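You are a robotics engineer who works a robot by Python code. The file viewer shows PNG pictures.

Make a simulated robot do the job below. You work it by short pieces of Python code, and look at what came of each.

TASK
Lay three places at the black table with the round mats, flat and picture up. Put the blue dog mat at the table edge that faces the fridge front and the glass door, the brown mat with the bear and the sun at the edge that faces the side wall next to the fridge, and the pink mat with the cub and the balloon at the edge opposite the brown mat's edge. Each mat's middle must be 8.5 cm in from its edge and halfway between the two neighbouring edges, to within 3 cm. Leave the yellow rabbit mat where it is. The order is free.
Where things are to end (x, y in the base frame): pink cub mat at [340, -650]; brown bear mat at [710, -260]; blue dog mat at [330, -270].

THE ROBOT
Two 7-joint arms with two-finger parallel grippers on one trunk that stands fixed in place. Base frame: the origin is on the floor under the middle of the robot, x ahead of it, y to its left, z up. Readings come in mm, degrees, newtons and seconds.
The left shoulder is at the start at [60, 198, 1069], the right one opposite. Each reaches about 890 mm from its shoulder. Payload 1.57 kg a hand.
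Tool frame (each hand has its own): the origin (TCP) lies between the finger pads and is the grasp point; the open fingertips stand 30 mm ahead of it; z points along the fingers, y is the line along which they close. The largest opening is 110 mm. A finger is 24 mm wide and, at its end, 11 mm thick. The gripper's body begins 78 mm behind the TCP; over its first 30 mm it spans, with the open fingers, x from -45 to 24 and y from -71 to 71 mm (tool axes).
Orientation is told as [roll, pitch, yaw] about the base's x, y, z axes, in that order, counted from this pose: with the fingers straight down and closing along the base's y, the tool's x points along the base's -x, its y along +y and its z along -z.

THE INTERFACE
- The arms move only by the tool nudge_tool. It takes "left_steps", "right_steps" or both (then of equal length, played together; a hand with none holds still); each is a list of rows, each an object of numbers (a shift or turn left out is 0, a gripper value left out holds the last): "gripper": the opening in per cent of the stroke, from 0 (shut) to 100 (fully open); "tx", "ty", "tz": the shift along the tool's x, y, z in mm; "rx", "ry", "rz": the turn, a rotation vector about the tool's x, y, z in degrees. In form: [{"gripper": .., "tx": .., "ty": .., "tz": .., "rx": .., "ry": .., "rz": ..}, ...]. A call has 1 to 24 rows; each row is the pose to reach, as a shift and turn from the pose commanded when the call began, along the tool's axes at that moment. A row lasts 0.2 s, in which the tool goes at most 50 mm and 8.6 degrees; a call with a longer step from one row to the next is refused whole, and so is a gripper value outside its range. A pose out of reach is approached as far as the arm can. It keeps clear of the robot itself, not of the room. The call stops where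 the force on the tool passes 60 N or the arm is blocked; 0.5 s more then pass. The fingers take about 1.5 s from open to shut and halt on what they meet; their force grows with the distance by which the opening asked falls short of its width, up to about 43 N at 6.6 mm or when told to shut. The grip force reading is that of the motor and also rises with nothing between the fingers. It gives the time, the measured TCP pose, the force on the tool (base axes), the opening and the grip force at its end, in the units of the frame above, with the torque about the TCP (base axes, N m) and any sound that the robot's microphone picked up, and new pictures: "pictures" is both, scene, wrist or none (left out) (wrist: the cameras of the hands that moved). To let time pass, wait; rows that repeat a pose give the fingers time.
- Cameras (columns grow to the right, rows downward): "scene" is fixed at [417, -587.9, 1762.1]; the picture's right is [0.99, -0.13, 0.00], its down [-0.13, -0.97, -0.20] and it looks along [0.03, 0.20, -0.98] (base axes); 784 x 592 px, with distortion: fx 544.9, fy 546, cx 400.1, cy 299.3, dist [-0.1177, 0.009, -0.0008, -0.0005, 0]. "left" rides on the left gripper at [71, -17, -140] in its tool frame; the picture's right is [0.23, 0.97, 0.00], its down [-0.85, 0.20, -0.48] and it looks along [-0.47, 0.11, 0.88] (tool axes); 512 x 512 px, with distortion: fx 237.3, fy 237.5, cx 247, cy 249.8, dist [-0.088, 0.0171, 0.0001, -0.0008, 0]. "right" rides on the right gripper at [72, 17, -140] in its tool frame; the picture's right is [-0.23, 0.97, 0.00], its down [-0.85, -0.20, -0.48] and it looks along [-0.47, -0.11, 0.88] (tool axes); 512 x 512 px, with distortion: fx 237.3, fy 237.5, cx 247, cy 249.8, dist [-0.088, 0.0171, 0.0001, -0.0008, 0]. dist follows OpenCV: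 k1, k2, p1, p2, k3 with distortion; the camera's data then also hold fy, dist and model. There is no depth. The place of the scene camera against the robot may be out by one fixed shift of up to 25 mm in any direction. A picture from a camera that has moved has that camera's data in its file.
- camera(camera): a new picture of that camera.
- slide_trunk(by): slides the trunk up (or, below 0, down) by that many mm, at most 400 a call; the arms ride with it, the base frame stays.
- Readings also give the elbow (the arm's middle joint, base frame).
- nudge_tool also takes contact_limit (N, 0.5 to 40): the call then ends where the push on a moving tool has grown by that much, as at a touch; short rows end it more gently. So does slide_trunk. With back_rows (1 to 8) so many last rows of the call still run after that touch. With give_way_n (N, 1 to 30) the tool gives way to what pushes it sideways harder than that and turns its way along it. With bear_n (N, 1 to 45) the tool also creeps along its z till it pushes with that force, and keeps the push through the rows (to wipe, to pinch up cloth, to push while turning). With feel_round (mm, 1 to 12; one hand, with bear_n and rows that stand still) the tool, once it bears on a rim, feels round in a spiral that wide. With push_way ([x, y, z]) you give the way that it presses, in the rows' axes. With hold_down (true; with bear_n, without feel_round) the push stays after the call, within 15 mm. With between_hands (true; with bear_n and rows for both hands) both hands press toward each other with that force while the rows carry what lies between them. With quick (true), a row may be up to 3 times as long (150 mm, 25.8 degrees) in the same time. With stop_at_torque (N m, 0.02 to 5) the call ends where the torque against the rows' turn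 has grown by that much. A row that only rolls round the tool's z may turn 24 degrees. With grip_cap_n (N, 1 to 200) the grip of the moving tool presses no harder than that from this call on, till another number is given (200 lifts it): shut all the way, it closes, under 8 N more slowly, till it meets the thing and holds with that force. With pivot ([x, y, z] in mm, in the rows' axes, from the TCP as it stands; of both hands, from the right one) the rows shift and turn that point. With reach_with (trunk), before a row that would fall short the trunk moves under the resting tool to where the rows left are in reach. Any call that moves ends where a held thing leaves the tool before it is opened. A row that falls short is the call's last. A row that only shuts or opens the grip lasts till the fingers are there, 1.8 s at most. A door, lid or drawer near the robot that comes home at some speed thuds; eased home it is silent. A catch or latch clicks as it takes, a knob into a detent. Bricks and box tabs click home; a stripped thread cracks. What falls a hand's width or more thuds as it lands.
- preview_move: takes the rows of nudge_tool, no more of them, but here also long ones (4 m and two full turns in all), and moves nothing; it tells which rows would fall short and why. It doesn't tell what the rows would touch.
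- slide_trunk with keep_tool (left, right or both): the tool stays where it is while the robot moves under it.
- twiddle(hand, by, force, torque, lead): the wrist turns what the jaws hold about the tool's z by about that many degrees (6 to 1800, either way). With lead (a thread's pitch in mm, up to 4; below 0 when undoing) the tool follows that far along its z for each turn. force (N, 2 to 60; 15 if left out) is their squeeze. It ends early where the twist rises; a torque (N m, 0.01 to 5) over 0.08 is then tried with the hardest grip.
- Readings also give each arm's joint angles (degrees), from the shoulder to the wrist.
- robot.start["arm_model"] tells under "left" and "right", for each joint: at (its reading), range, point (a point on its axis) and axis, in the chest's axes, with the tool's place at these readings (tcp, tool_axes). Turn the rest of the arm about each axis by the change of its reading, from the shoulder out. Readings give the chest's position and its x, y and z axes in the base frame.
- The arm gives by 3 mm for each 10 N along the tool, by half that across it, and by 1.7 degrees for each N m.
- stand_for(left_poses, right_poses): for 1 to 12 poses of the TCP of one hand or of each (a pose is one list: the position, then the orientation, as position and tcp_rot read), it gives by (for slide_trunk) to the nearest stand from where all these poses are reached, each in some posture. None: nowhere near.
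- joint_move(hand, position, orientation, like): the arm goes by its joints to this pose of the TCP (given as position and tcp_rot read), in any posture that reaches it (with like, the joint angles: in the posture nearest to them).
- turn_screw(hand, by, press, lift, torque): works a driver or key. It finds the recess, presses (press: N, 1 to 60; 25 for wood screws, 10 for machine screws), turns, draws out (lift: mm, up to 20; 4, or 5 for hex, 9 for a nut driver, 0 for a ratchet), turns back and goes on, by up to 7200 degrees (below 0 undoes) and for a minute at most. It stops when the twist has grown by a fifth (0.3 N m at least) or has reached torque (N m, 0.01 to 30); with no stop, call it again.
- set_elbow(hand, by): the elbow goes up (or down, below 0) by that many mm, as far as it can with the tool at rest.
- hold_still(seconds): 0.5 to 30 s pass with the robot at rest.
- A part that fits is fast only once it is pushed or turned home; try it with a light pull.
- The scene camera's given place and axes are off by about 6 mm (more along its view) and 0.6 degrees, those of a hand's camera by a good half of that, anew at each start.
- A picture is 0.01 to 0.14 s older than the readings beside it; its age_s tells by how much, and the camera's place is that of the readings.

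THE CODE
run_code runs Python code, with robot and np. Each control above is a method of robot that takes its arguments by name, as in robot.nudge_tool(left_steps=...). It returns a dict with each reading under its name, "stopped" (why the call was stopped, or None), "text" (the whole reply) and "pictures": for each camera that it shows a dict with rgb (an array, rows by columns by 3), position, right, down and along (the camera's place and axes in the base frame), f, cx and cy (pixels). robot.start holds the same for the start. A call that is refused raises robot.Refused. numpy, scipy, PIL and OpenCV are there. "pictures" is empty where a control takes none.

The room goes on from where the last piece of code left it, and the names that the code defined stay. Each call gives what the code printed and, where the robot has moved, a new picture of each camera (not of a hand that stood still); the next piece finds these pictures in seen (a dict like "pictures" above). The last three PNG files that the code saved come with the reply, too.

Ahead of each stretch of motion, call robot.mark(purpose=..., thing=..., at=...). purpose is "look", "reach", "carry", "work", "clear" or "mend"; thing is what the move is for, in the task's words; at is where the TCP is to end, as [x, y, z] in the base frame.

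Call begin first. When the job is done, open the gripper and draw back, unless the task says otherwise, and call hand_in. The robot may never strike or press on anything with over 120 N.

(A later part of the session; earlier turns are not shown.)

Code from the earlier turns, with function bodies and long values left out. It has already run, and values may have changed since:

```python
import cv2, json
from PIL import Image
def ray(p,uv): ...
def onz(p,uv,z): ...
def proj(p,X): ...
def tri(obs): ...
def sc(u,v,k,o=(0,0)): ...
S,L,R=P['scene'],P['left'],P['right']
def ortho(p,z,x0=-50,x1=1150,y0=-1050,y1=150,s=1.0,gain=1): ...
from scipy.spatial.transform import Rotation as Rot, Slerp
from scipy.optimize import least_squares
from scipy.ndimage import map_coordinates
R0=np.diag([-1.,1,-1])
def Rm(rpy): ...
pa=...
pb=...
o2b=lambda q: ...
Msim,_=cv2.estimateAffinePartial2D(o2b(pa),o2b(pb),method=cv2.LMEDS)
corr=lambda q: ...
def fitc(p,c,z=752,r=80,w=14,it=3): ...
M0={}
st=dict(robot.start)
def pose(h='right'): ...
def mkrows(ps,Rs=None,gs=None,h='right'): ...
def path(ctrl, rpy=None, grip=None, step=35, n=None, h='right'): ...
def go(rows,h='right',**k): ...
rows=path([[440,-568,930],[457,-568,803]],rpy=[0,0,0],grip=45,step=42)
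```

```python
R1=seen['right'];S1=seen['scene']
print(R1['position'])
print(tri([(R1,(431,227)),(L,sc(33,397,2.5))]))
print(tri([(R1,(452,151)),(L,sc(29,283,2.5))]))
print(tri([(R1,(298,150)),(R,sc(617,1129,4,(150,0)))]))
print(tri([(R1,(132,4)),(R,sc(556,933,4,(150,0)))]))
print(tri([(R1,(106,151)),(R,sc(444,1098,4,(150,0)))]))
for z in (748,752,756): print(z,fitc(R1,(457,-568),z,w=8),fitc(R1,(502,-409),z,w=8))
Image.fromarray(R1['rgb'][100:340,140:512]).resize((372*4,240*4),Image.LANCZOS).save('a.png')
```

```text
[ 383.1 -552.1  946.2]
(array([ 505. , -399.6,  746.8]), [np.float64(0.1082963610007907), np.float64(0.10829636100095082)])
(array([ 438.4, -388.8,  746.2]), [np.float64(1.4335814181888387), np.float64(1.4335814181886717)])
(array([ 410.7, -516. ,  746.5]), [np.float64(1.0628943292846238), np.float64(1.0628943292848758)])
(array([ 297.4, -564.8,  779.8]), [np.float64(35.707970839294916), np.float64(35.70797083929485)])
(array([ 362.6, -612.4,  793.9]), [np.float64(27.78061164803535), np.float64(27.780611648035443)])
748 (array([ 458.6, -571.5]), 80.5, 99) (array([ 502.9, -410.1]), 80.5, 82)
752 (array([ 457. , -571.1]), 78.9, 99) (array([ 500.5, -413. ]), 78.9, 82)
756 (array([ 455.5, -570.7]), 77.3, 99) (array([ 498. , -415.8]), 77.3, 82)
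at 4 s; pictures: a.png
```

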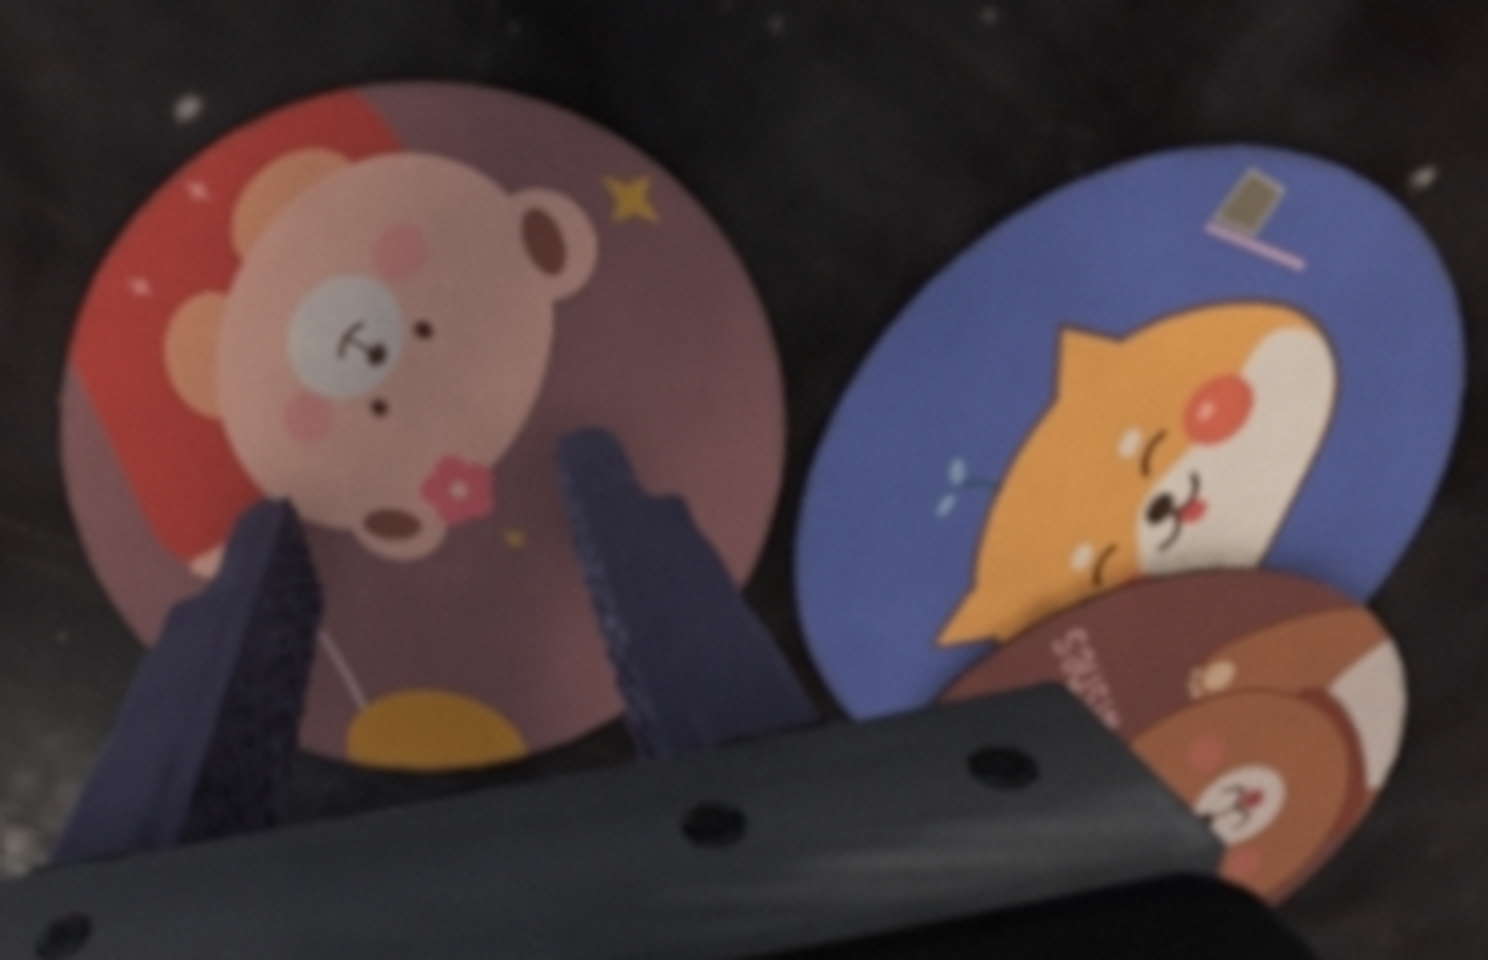

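```python
def touch(xy,zc,below=6,lim=2.5):
    p0,_=pose();zs=[];z=p0[2]
    while z>zc-below and len(zs)<24:
        z-= 5 if z-5>zc+4 else 1.5; zs.append(z)
    ps=[[*(p0[:2]+(np.array(xy)-p0[:2])*min(1,(i+1)/3)),z] for i,z in enumerate(zs)]
    return go(mkrows(ps),contact_limit=lim)
r=touch((457,-570),780,below=8)
print(r['text'])
```

```text
{'stopped': "stopped in row 11 (right hand): the force on the tool changed by as much as was asked; the commanded pose now lies on the row's line, as far along as the tool got", 'clock': 6.4, 'position': [457.2, -570.0, 778.8], 'tcp_rot': [0.0, -0.1, -0.1], 'wrist_force': [1.1, -0.2, 1.2], 'ft_torque': [0.01, 0.0, -0.04], 'grip_width': 49.5, 'gripper_force': 0.2, 'joint angles': [41.8, 40.1, -1.0, 78.6, -18.8, 48.8, -31.4], 'elbow': [229.3, -410.8, 1215.4], "right joints allow a turn about the tool's z of": [240.0, -160.0]}
{"right joints allow a turn about the tool's z of": [240.0, -160.0], 'stopped in row 11 (right hand)': "the force on the tool changed by as much as was asked; the commanded pose now lies on the row's line, as far along as the tool got"}
clock: 6.4
left_position: [460.0, -42.5, 967.4]
left_tcp_rot: [0.1, 0.1, 0.0]
left_wrist_force: [-0.1, -0.1, -0.2]
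left_ft_torque: [-0.03, 0.01, 0.01]
left_grip_width: 110.0
left_gripper_force: 0.1
left_joint angles: [-45.0, 34.6, -13.8, 95.5, -10.2, 62.2, 38.5]
left_elbow: [209.3, 149.2, 1335.9]
right_position: [457.2, -570.0, 778.8]
right_tcp_rot: [0.0, -0.1, -0.1]
right_wrist_force: [1.1, -0.2, 1.2]
right_ft_torque: [0.01, 0.0, -0.04]
right_grip_width: 49.5
right_gripper_force: 0.2
right_joint angles: [41.8, 40.1, -1.0, 78.6, -18.8, 48.8, -31.4]
right_elbow: [229.3, -410.8, 1215.4]
right joints allow a turn about the tool's z of: [240.0, -160.0]
trunk travel left (down, up): [-517.0, 73.0]
chest position: [0.9, -1.6, 1070.1]
chest axes: [[1.0, 0.0, -0.0017], [0.0001, 1.0, 0.0015], [0.0017, -0.0015, 1.0]]
stopped in row 11 (right hand): the force on the tool changed by as much as was asked; the commanded pose now lies on the row's line, as far along as the tool got
at 6 s; pictures: scene, right
```

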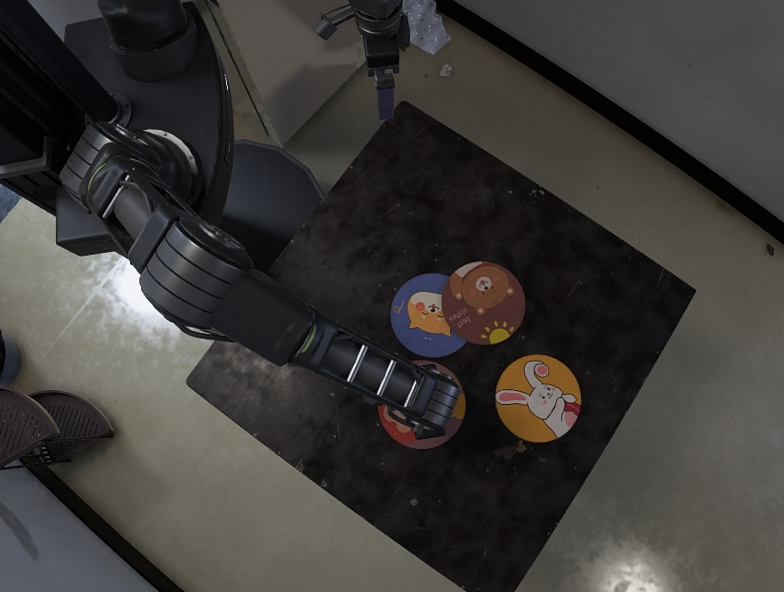

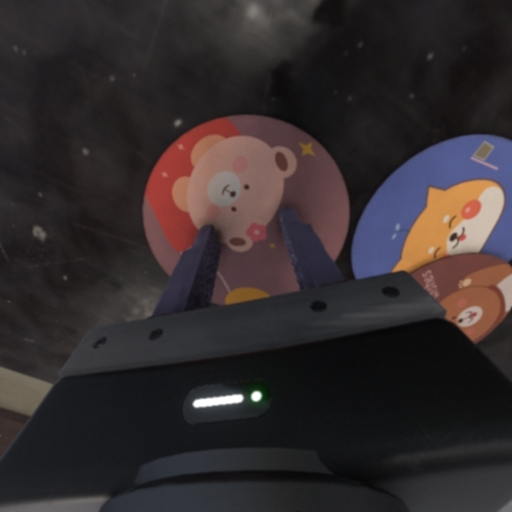

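```python
ZM=749
c,rad,n=fitc(seen['right'],(458,-571),ZM,w=8);print(c,rad,n)
p0,_=pose();off=p0[:2]-c;tgt=np.array([340,-650.])+off
robot.mark(purpose='carry',thing='pink cub mat',at=[*map(float,tgt),779])
mid=p0[:2]+(tgt-p0[:2])*.35
r=go(path([[*mid,p0[2]]],n=7),bear_n=5,pictures='wrist')
print(fitc(r['pictures']['right'],pose()[0][:2]-off,ZM,w=12))
```

```text
[ 458.1 -570.3] 79.4 81
{'stopped': None, 'clock': 8.3, 'position': [419.0, -597.3, 776.8], 'tcp_rot': [0.0, -0.3, 0.0], 'wrist_force': [3.1, 1.2, 5.2], 'ft_torque': [0.06, -0.06, -0.04], 'grip_width': 49.5, 'gripper_force': 0.0, 'joint angles': [47.1, 37.4, -0.7, 81.5, -17.5, 47.0, -37.2], 'elbow': [207.5, -421.8, 1221.3], "right joints allow a turn about the tool's z of": [250.0, -150.0]}
{"right joints allow a turn about the tool's z of": [250.0, -150.0]}
(array([ 420.6, -597.5]), 80.4, 82)
at 8 s; pictures: scene, right
```

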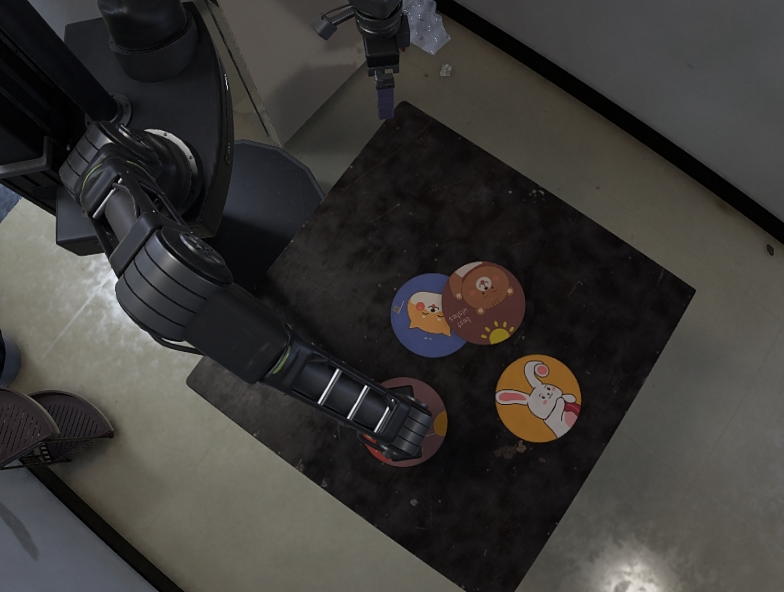

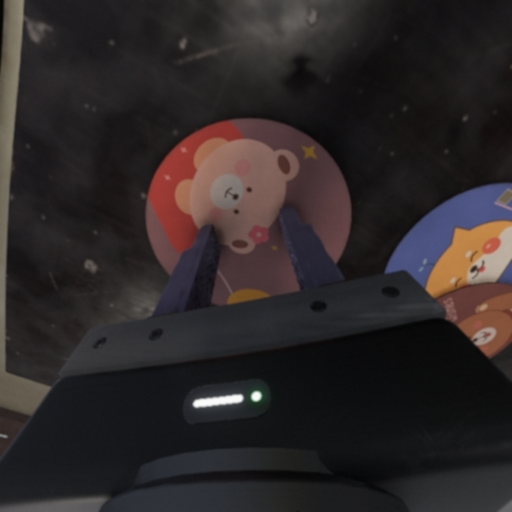

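```python
c=fitc(seen['right'],(420,-597),ZM-1,w=8)[0]
p0,_=pose();tgt=p0[:2]+np.array([340,-650.])-c
r=go(path([[*tgt,p0[2]]],n=9),bear_n=5,pictures='wrist')
print(fitc(r['pictures']['right'],(340,-650),ZM-1,w=12))
```

```text
{'stopped': None, 'clock': 10.5, 'position': [337.5, -648.1, 777.9], 'tcp_rot': [0.0, -0.3, 0.1], 'wrist_force': [3.2, 1.4, 5.6], 'ft_torque': [0.02, -0.02, 0.01], 'grip_width': 49.6, 'gripper_force': 0.1, 'joint angles': [57.9, 34.3, -0.1, 83.5, -14.3, 45.8, -49.4], 'elbow': [168.1, -439.6, 1230.3], "right joints allow a turn about the tool's z of": [260.0, -140.0]}
{"right joints allow a turn about the tool's z of": [260.0, -140.0]}
(array([ 343.1, -648.1]), 80.5, 79)
at 10 s; pictures: scene, right
```

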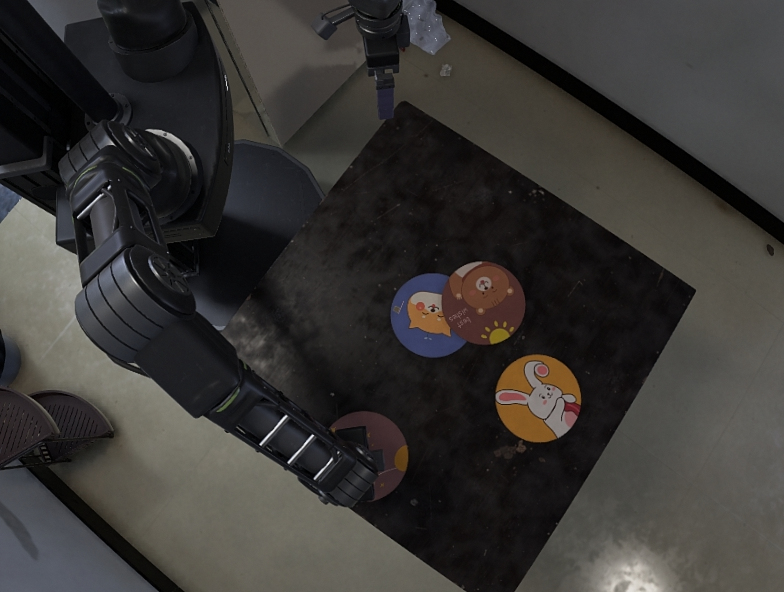

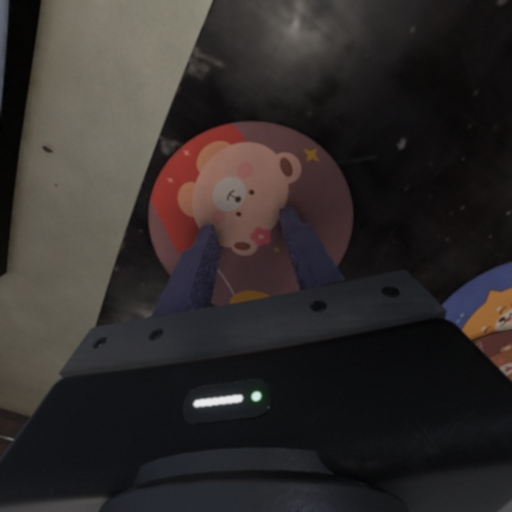

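```python
p0,_=pose()
rows=path([[p0[0],p0[1],850],[p0[0]+20,p0[1]+15,870],[630,-400,900],[640,-396,799]],rpy=[0,-22,0],step=42)
print(rows[:2],len(rows))
print(robot.preview_move(right_steps=rows+mkrows([[640,-396,782],[700,-320,781],[753,-254,781]],[Rm([0,-22,0])]*3))['text'])
robot.mark(purpose='reach',thing='brown bear mat',at=[640,-396,782])
r=go(rows)
```

```text
[{'tx': -0.460275343159183, 'ty': 0.3045499916618305, 'tz': -13.35207105859398, 'rx': 0.0005625775443154019, 'ry': -0.6275316917886501, 'rz': 0.0028542948334426303}, {'tx': -4.321863698971259, 'ty': 3.344936692179491, 'tz': -33.50906926319353, 'rx': 0.00143987572305315, 'ry': -1.606121071811525, 'rz': 0.007305357063462777}] 15
every row is in reach
{'stopped': None, 'clock': 14.0, 'position': [637.4, -397.4, 795.7], 'tcp_rot': [-0.1, -21.8, -0.1], 'wrist_force': [0.1, 0.2, -0.3], 'ft_torque': [0.0, 0.02, -0.03], 'grip_width': 49.6, 'gripper_force': 0.1, 'joint angles': [22.7, 43.3, 0.3, 84.3, -21.3, 25.8, -9.2], 'elbow': [275.6, -352.0, 1226.2], "right joints allow a turn about the tool's z of": [230.0, -190.0]}
{"right joints allow a turn about the tool's z of": [230.0, -190.0]}
at 14 s; pictures: scene, right
```

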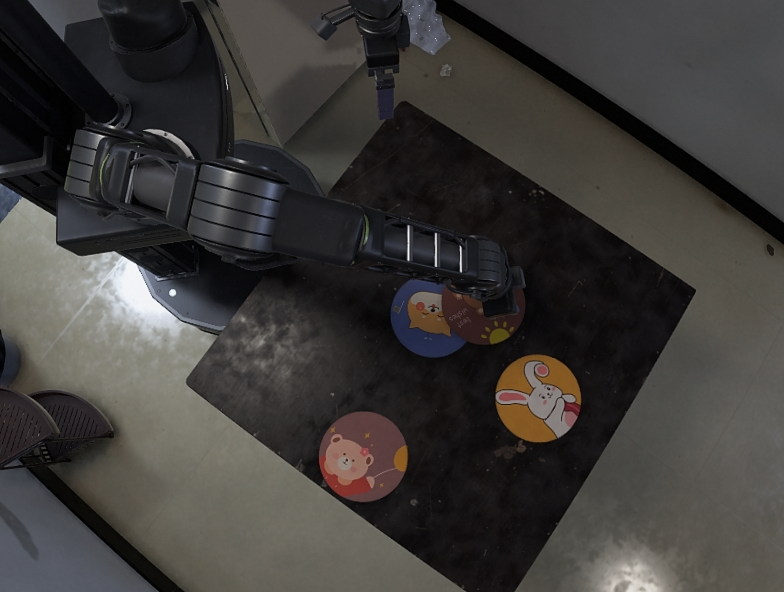

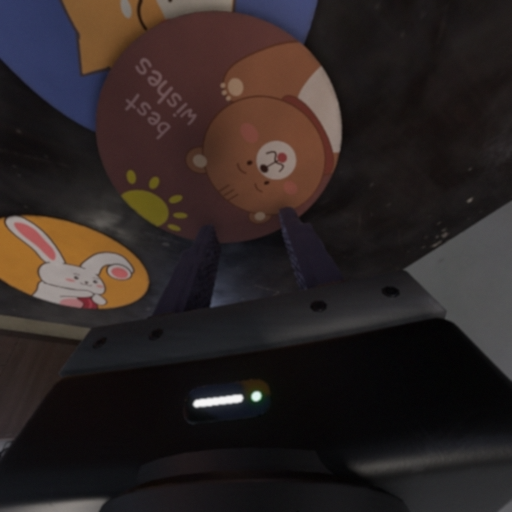

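```python
cb=fitc(seen['right'],(599,-400),750.5,w=8);print(cb)
print('pink',corr(fitc(seen['scene'],(343,-658),w=10)[0]))
r=touch((637.5,-397.4),784,below=8)
if r['stopped']:
    p0,Rc=pose();off=p0[:2]-cb[0];tgt=np.array([710,-260.])+off
    robot.mark(purpose='carry',thing='brown bear mat',at=[*map(float,tgt),781])
    mid=p0[:2]+(tgt-p0[:2])*.4
    pw=[float(v) for v in Rc.T@np.array([0,0,-1.])]
    r=go(path([[*mid,p0[2]]],n=9),bear_n=5,push_way=pw,pictures='wrist')
    print(off,fitc(r['pictures']['right'],pose()[0][:2]-off,ZM,w=12))
```

```text
(array([ 599.5, -401.6]), 79.6, 74)
pink [ 340.  -644.8]
{'stopped': "stopped in row 9 (right hand): the force on the tool changed by as much as was asked; the commanded pose now lies on the row's line, as far along as the tool got", 'clock': 16.4, 'position': [639.1, -397.7, 781.9], 'tcp_rot': [0.0, -21.9, -0.1], 'wrist_force': [0.0, -0.1, 1.3], 'ft_torque': [0.0, -0.01, -0.02], 'grip_width': 49.6, 'gripper_force': 0.1, 'joint angles': [23.0, 45.2, 0.1, 83.3, -21.4, 24.7, -9.3], 'elbow': [287.0, -352.8, 1213.2], "right joints allow a turn about the tool's z of": [240.0, -190.0]}
{"right joints allow a turn about the tool's z of": [240.0, -190.0], 'stopped in row 9 (right hand)': "the force on the tool changed by as much as was asked; the commanded pose now lies on the row's line, as far along as the tool got"}
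{'stopped': None, 'clock': 18.6, 'position': [682.9, -343.5, 781.5], 'tcp_rot': [-0.4, -21.7, -0.2], 'wrist_force': [-0.8, -3.3, 5.5], 'ft_torque': [-0.07, 0.06, -0.03], 'grip_width': 49.3, 'gripper_force': 0.0, 'joint angles': [14.4, 51.4, -2.9, 75.6, -21.9, 27.8, -2.2], 'elbow': [315.2, -319.3, 1199.7], "right joints allow a turn about the tool's z of": [220.0, -190.0]}
{"right joints allow a turn about the tool's z of": [220.0, -190.0]}
[39.6  3.9] (array([ 637.9, -356.2]), 80.3, 79)
at 19 s; pictures: scene, right
```

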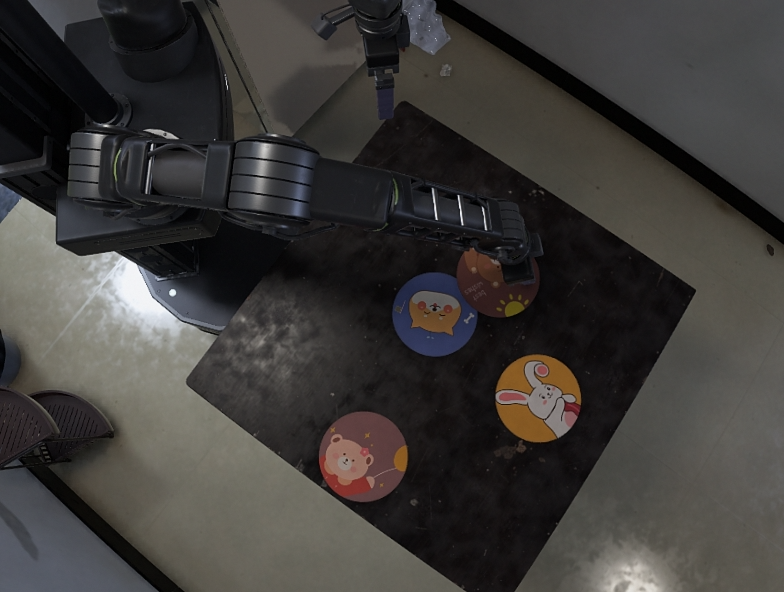

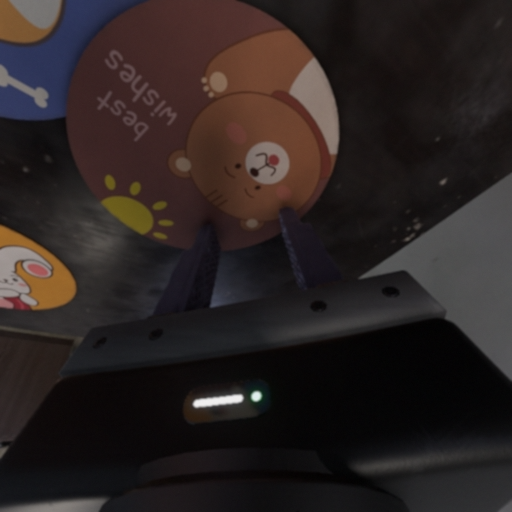

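```python
c=fitc(seen['right'],(638,-356),ZM,w=8)[0]
p0,Rc=pose();tgt=p0[:2]+(np.array([710,-260.])-c)*1.03
pw=[float(v) for v in Rc.T@np.array([0,0,-1.])]
rows=path([[*tgt,p0[2]]],n=11)
print(tgt,robot.preview_move(right_steps=rows)['text'])
robot.mark(purpose='carry',thing='brown bear mat',at=[*map(float,tgt),781])
r=go(rows,bear_n=6,push_way=pw,pictures='wrist')
print(fitc(r['pictures']['right'],(708,-263),ZM,w=12))
```

```text
[ 757.2 -244.3] every row is in reach
{'stopped': None, 'clock': 25.0, 'position': [755.7, -243.2, 779.5], 'tcp_rot': [-0.3, -21.6, -0.3], 'wrist_force': [-1.2, -2.9, 5.3], 'ft_torque': [-0.02, 0.06, 0.0], 'grip_width': 49.5, 'gripper_force': 0.1, 'joint angles': [3.8, 66.8, -4.3, 52.4, -21.1, 38.6, 5.6], 'elbow': [357.1, -249.2, 1144.0], "right joints allow a turn about the tool's z of": [190.0, -190.0]}
{"right joints allow a turn about the tool's z of": [190.0, -190.0]}
(array([ 710. , -259.4]), 80.2, 92)
at 25 s; pictures: scene, right
```

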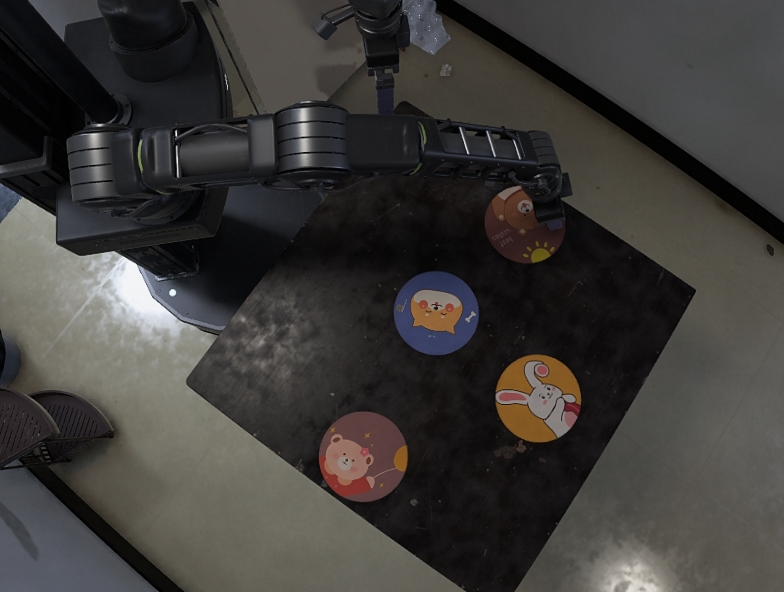

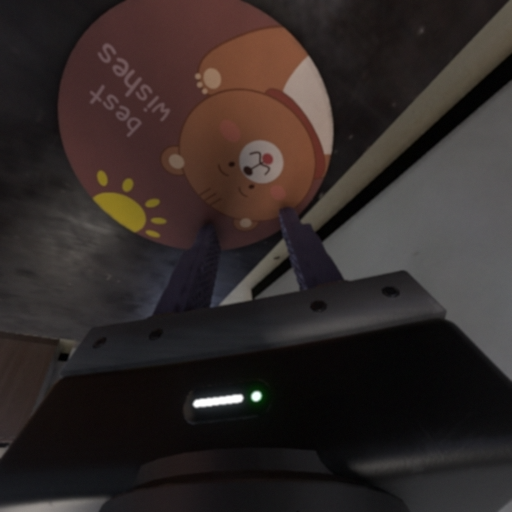

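```python
a=fitc(seen['scene'],(510,-412),w=10);cbl=corr(a[0]);print(a,cbl)
p0,_=pose()
rows=path([[p0[0],p0[1],850],[p0[0]-20,p0[1]-15,860],[cbl[0]+10,cbl[1]+5,880],[cbl[0]-2,cbl[1]+1,795]],rpy=[0,0,0],step=42)
print(len(rows))
print(robot.preview_move(right_steps=rows+mkrows([[*cbl,778],[420,-338,778],[370,-300,778],[324,-265,778],[324,-265,850],[260,-500,960]],[Rm([0,0,0])]*6))['text'])
```

```text
(array([ 509. , -413.1]), 80.4, 120) [ 508.5 -406. ]
12
every row is in reach
at 25 s; pictures: scene
```

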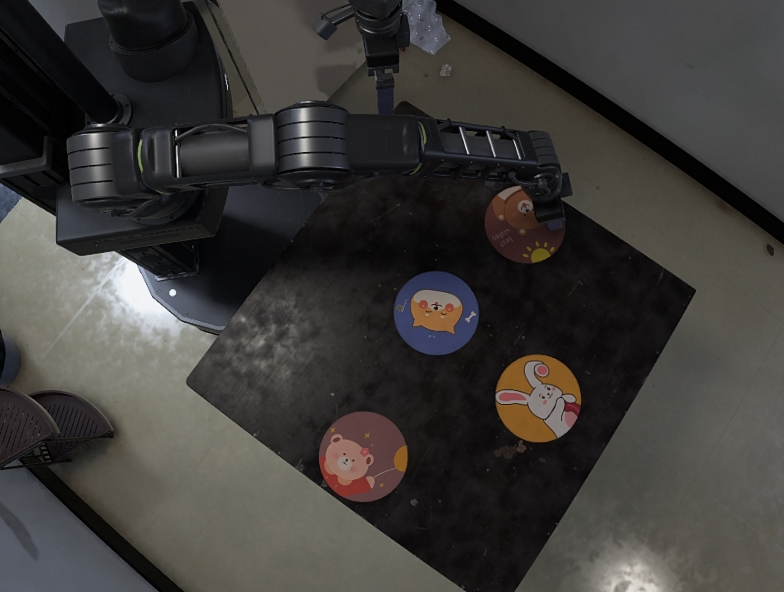

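```python
robot.mark(purpose='reach',thing='blue dog mat',at=[506,-405,779])
r=go(rows)
r=touch((506,-405),780,below=7)
```

```text
{'stopped': None, 'clock': 27.9, 'position': [510.0, -402.6, 791.0], 'tcp_rot': [0.0, -0.3, 0.3], 'wrist_force': [1.4, -0.7, -1.0], 'ft_torque': [0.0, 0.01, 0.0], 'grip_width': 49.9, 'gripper_force': 0.0, 'joint angles': [18.6, 36.6, -7.6, 93.7, -20.1, 43.0, -10.8], 'elbow': [260.5, -342.8, 1254.3], "right joints allow a turn about the tool's z of": [230.0, -180.0]}
{"right joints allow a turn about the tool's z of": [230.0, -180.0]}
{'stopped': "stopped in row 9 (right hand): the force on the tool changed by as much as was asked; the commanded pose now lies on the row's line, as far along as the tool got", 'clock': 30.1, 'position': [504.4, -407.3, 777.2], 'tcp_rot': [-0.1, -0.2, 0.3], 'wrist_force': [0.3, 0.4, 1.3], 'ft_torque': [0.01, 0.01, 0.0], 'grip_width': 49.9, 'gripper_force': 0.0, 'joint angles': [19.5, 37.6, -7.9, 94.3, -20.3, 41.2, -11.3], 'elbow': [264.1, -347.4, 1252.1], "right joints allow a turn about the tool's z of": [240.0, -180.0]}
{"right joints allow a turn about the tool's z of": [240.0, -180.0], 'stopped in row 9 (right hand)': "the force on the tool changed by as much as was asked; the commanded pose now lies on the row's line, as far along as the tool got"}
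at 30 s; pictures: scene, right
```

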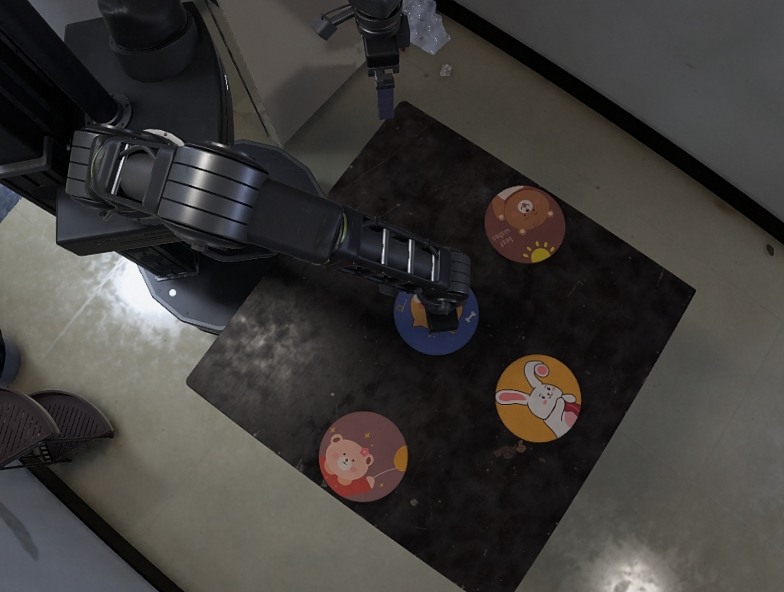

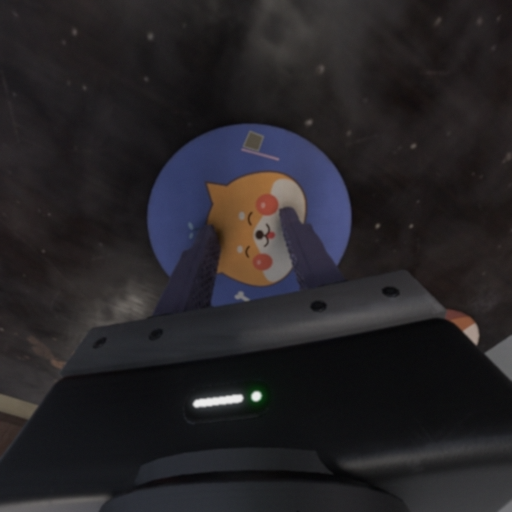

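```python
c=fitc(seen['right'],(509,-406),748,w=8)[0];print(c)
p0,Rc=pose();tgt=p0[:2]+(np.array([330,-270.])-c)*1.025
robot.mark(purpose='carry',thing='blue dog mat',at=[*map(float,tgt),777])
r=go(path([[*tgt,p0[2]]],n=19),bear_n=6,pictures='wrist')
print(fitc(r['pictures']['right'],(331,-271),748,w=12))
```

```text
[ 509.7 -407.2]
{'stopped': None, 'clock': 34.3, 'position': [321.4, -266.3, 777.2], 'tcp_rot': [-0.1, -0.4, 0.3], 'wrist_force': [1.0, -1.6, 6.1], 'ft_torque': [-0.02, -0.04, 0.01], 'grip_width': 49.6, 'gripper_force': 0.0, 'joint angles': [-8.2, 19.2, -25.7, 143.5, -40.6, 17.0, 22.5], 'elbow': [196.0, -293.2, 1331.2], "right joints allow a turn about the tool's z of": [250.0, -210.0]}
{"right joints allow a turn about the tool's z of": [250.0, -210.0]}
(array([ 330.8, -269.8]), 79.4, 76)
at 34 s; pictures: scene, right
```

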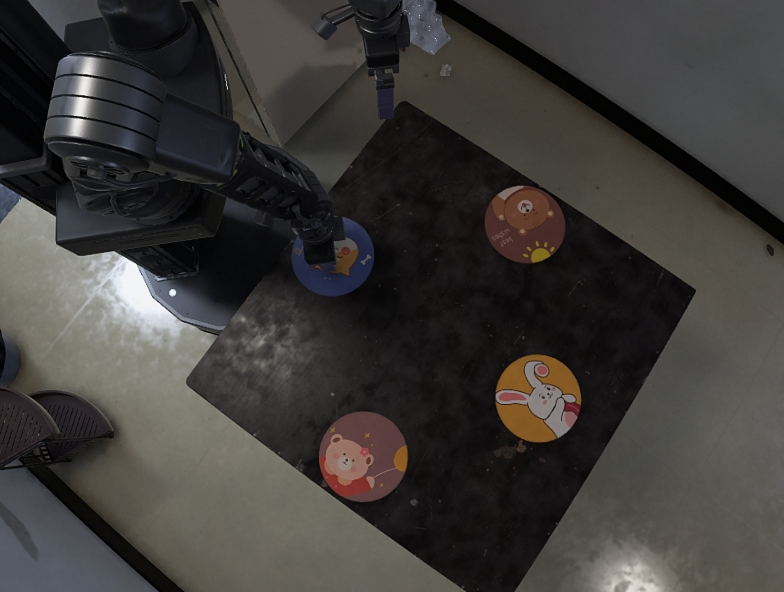

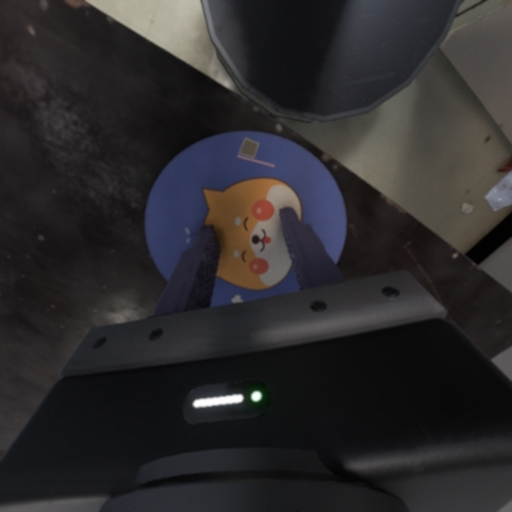

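```python
p0,_=pose()
rows=path([[p0[0],p0[1],850],[p0[0]+10,p0[1]-60,900],[220,-510,950]],rpy=[0,0,0],step=40)
for i,w in enumerate(rows):
    if i>=2: w['gripper']=float(min(100,45+(i-1)*10))
pv=robot.preview_move(right_steps=rows)['text'];print(pv)
if 'every row' in pv:
    robot.mark(purpose='clear',thing='blue dog mat',at=[220,-510,950])
    r=go(rows,pictures='scene')
    F=r['pictures']['scene']
    # table edges in the same picture
    cs=np.array([(510,42),(1029,-440),(541,-965),(22,-483)],float);E=[]
    g=F['rgb'].astype(float).mean(-1)
    for i in range(4):
        a,b=cs[i],cs[(i+1)%4];d=(b-a)/np.linalg.norm(b-a);nn=np.array([-d[1],d[0]]);pts=[]
        for t in np.linspace(.04,.96,80):
            ss=np.arange(-12,12,.5);Q=a+(b-a)*t+np.outer(ss,nn);uv=proj(F,np.c_[Q,np.full(len(Q),749.)])
            v=map_coordinates(g,[uv[:,1],uv[:,0]],order=1,cval=np.nan);gr=v[4:]-v[:-4]
            if not np.isnan(gr).any() and gr.max()>12: pts.append(Q[gr.argmax()+2])
        vx,vy,x,y=cv2.fitLine(np.float32(pts),cv2.DIST_HUBER,0,.01,.01).ravel();E.append((np.array([x,y]),np.array([-vy,vx])))
    for n,c in dict(blue=(328,-276),brown=(712,-262),pink=(340,-656),yellow=(673,-598)).items():
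        a=fitc(F,c,w=7);print(n,a,corr(a[0]),'to edges wall/far/opposite/fridge',[round(abs(float((a[0]-p)@q))) for p,q in E])
    Image.fromarray(ortho(F,750,gain=.6)).save('a.png')
```

```text
every row is in reach
{'stopped': None, 'clock': 37.3, 'position': [221.6, -510.1, 947.7], 'tcp_rot': [0.5, 0.2, 0.2], 'wrist_force': [0.5, -0.5, 0.7], 'ft_torque': [0.0, 0.01, 0.02], 'grip_width': 109.8, 'gripper_force': 0.1, 'joint angles': [5.5, -17.3, -44.1, 122.6, -29.4, 57.7, -36.7], 'elbow': [-9.7, -321.5, 1346.5], "right joints allow a turn about the tool's z of": [220.0, -160.0]}
{"right joints allow a turn about the tool's z of": [220.0, -160.0]}
blue (array([ 326.9, -275.3]), 80.2, 120) [ 329.8 -268.9] to edges wall/far/opposite/fridge [357, 627, 360, 85]
brown (array([ 708.8, -261.8]), 80.3, 119) [ 706.7 -258. ] to edges wall/far/opposite/fridge [88, 356, 630, 356]
pink (array([ 339.7, -656.3]), 80.3, 120) [ 339.9 -644.9] to edges wall/far/opposite/fridge [628, 359, 89, 353]
yellow (array([ 672.8, -597.5]), 80.4, 119) [ 669. -589.] to edges wall/far/opposite/fridge [358, 154, 359, 557]
at 37 s; pictures: scene, right, a.png
```

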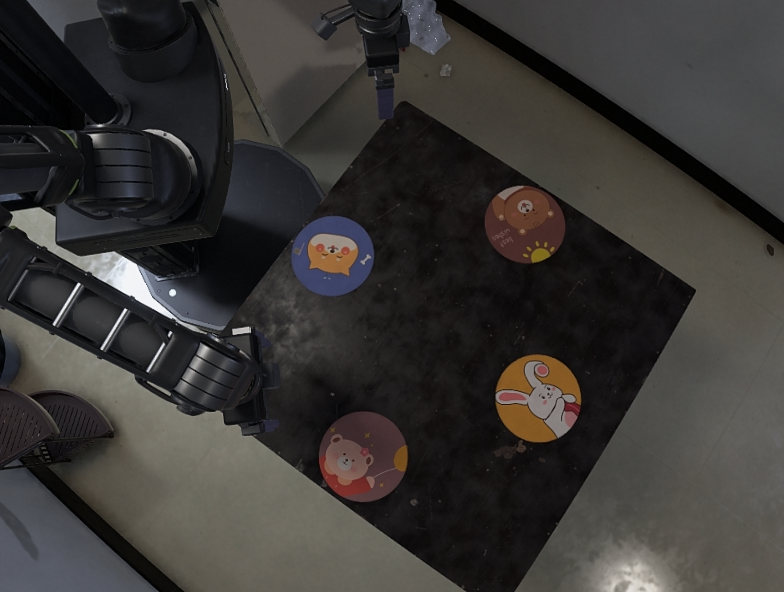

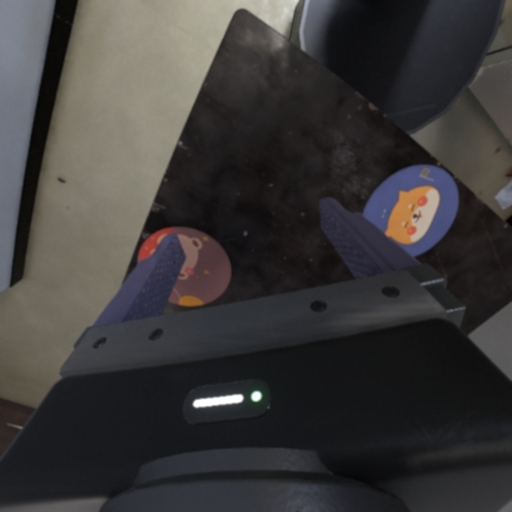

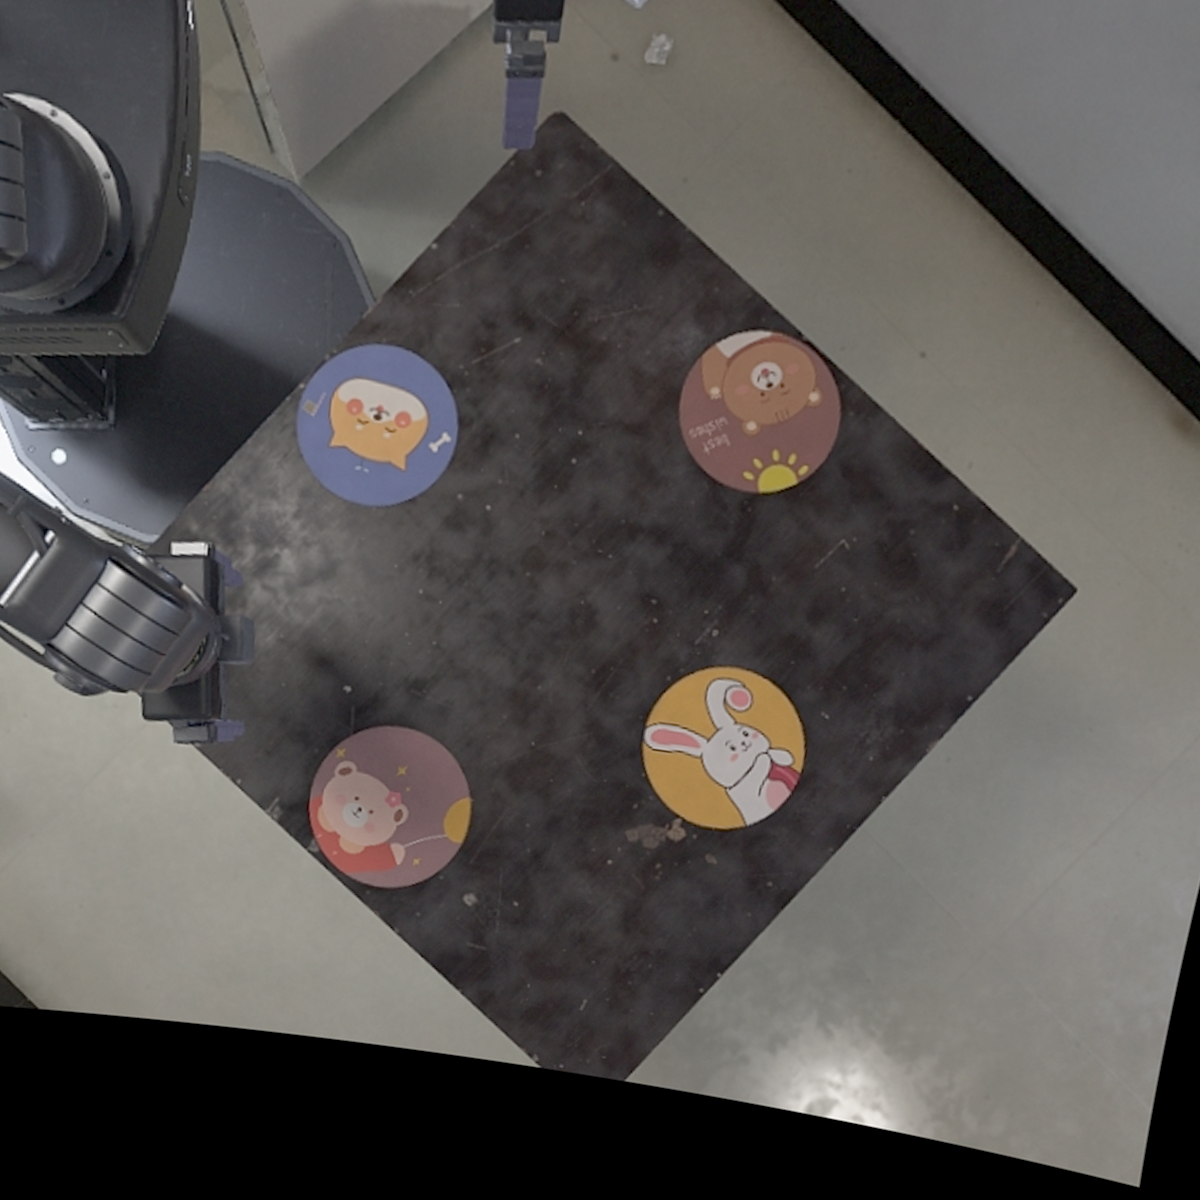

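Request:
hand_in()

```text
Handed in.
```

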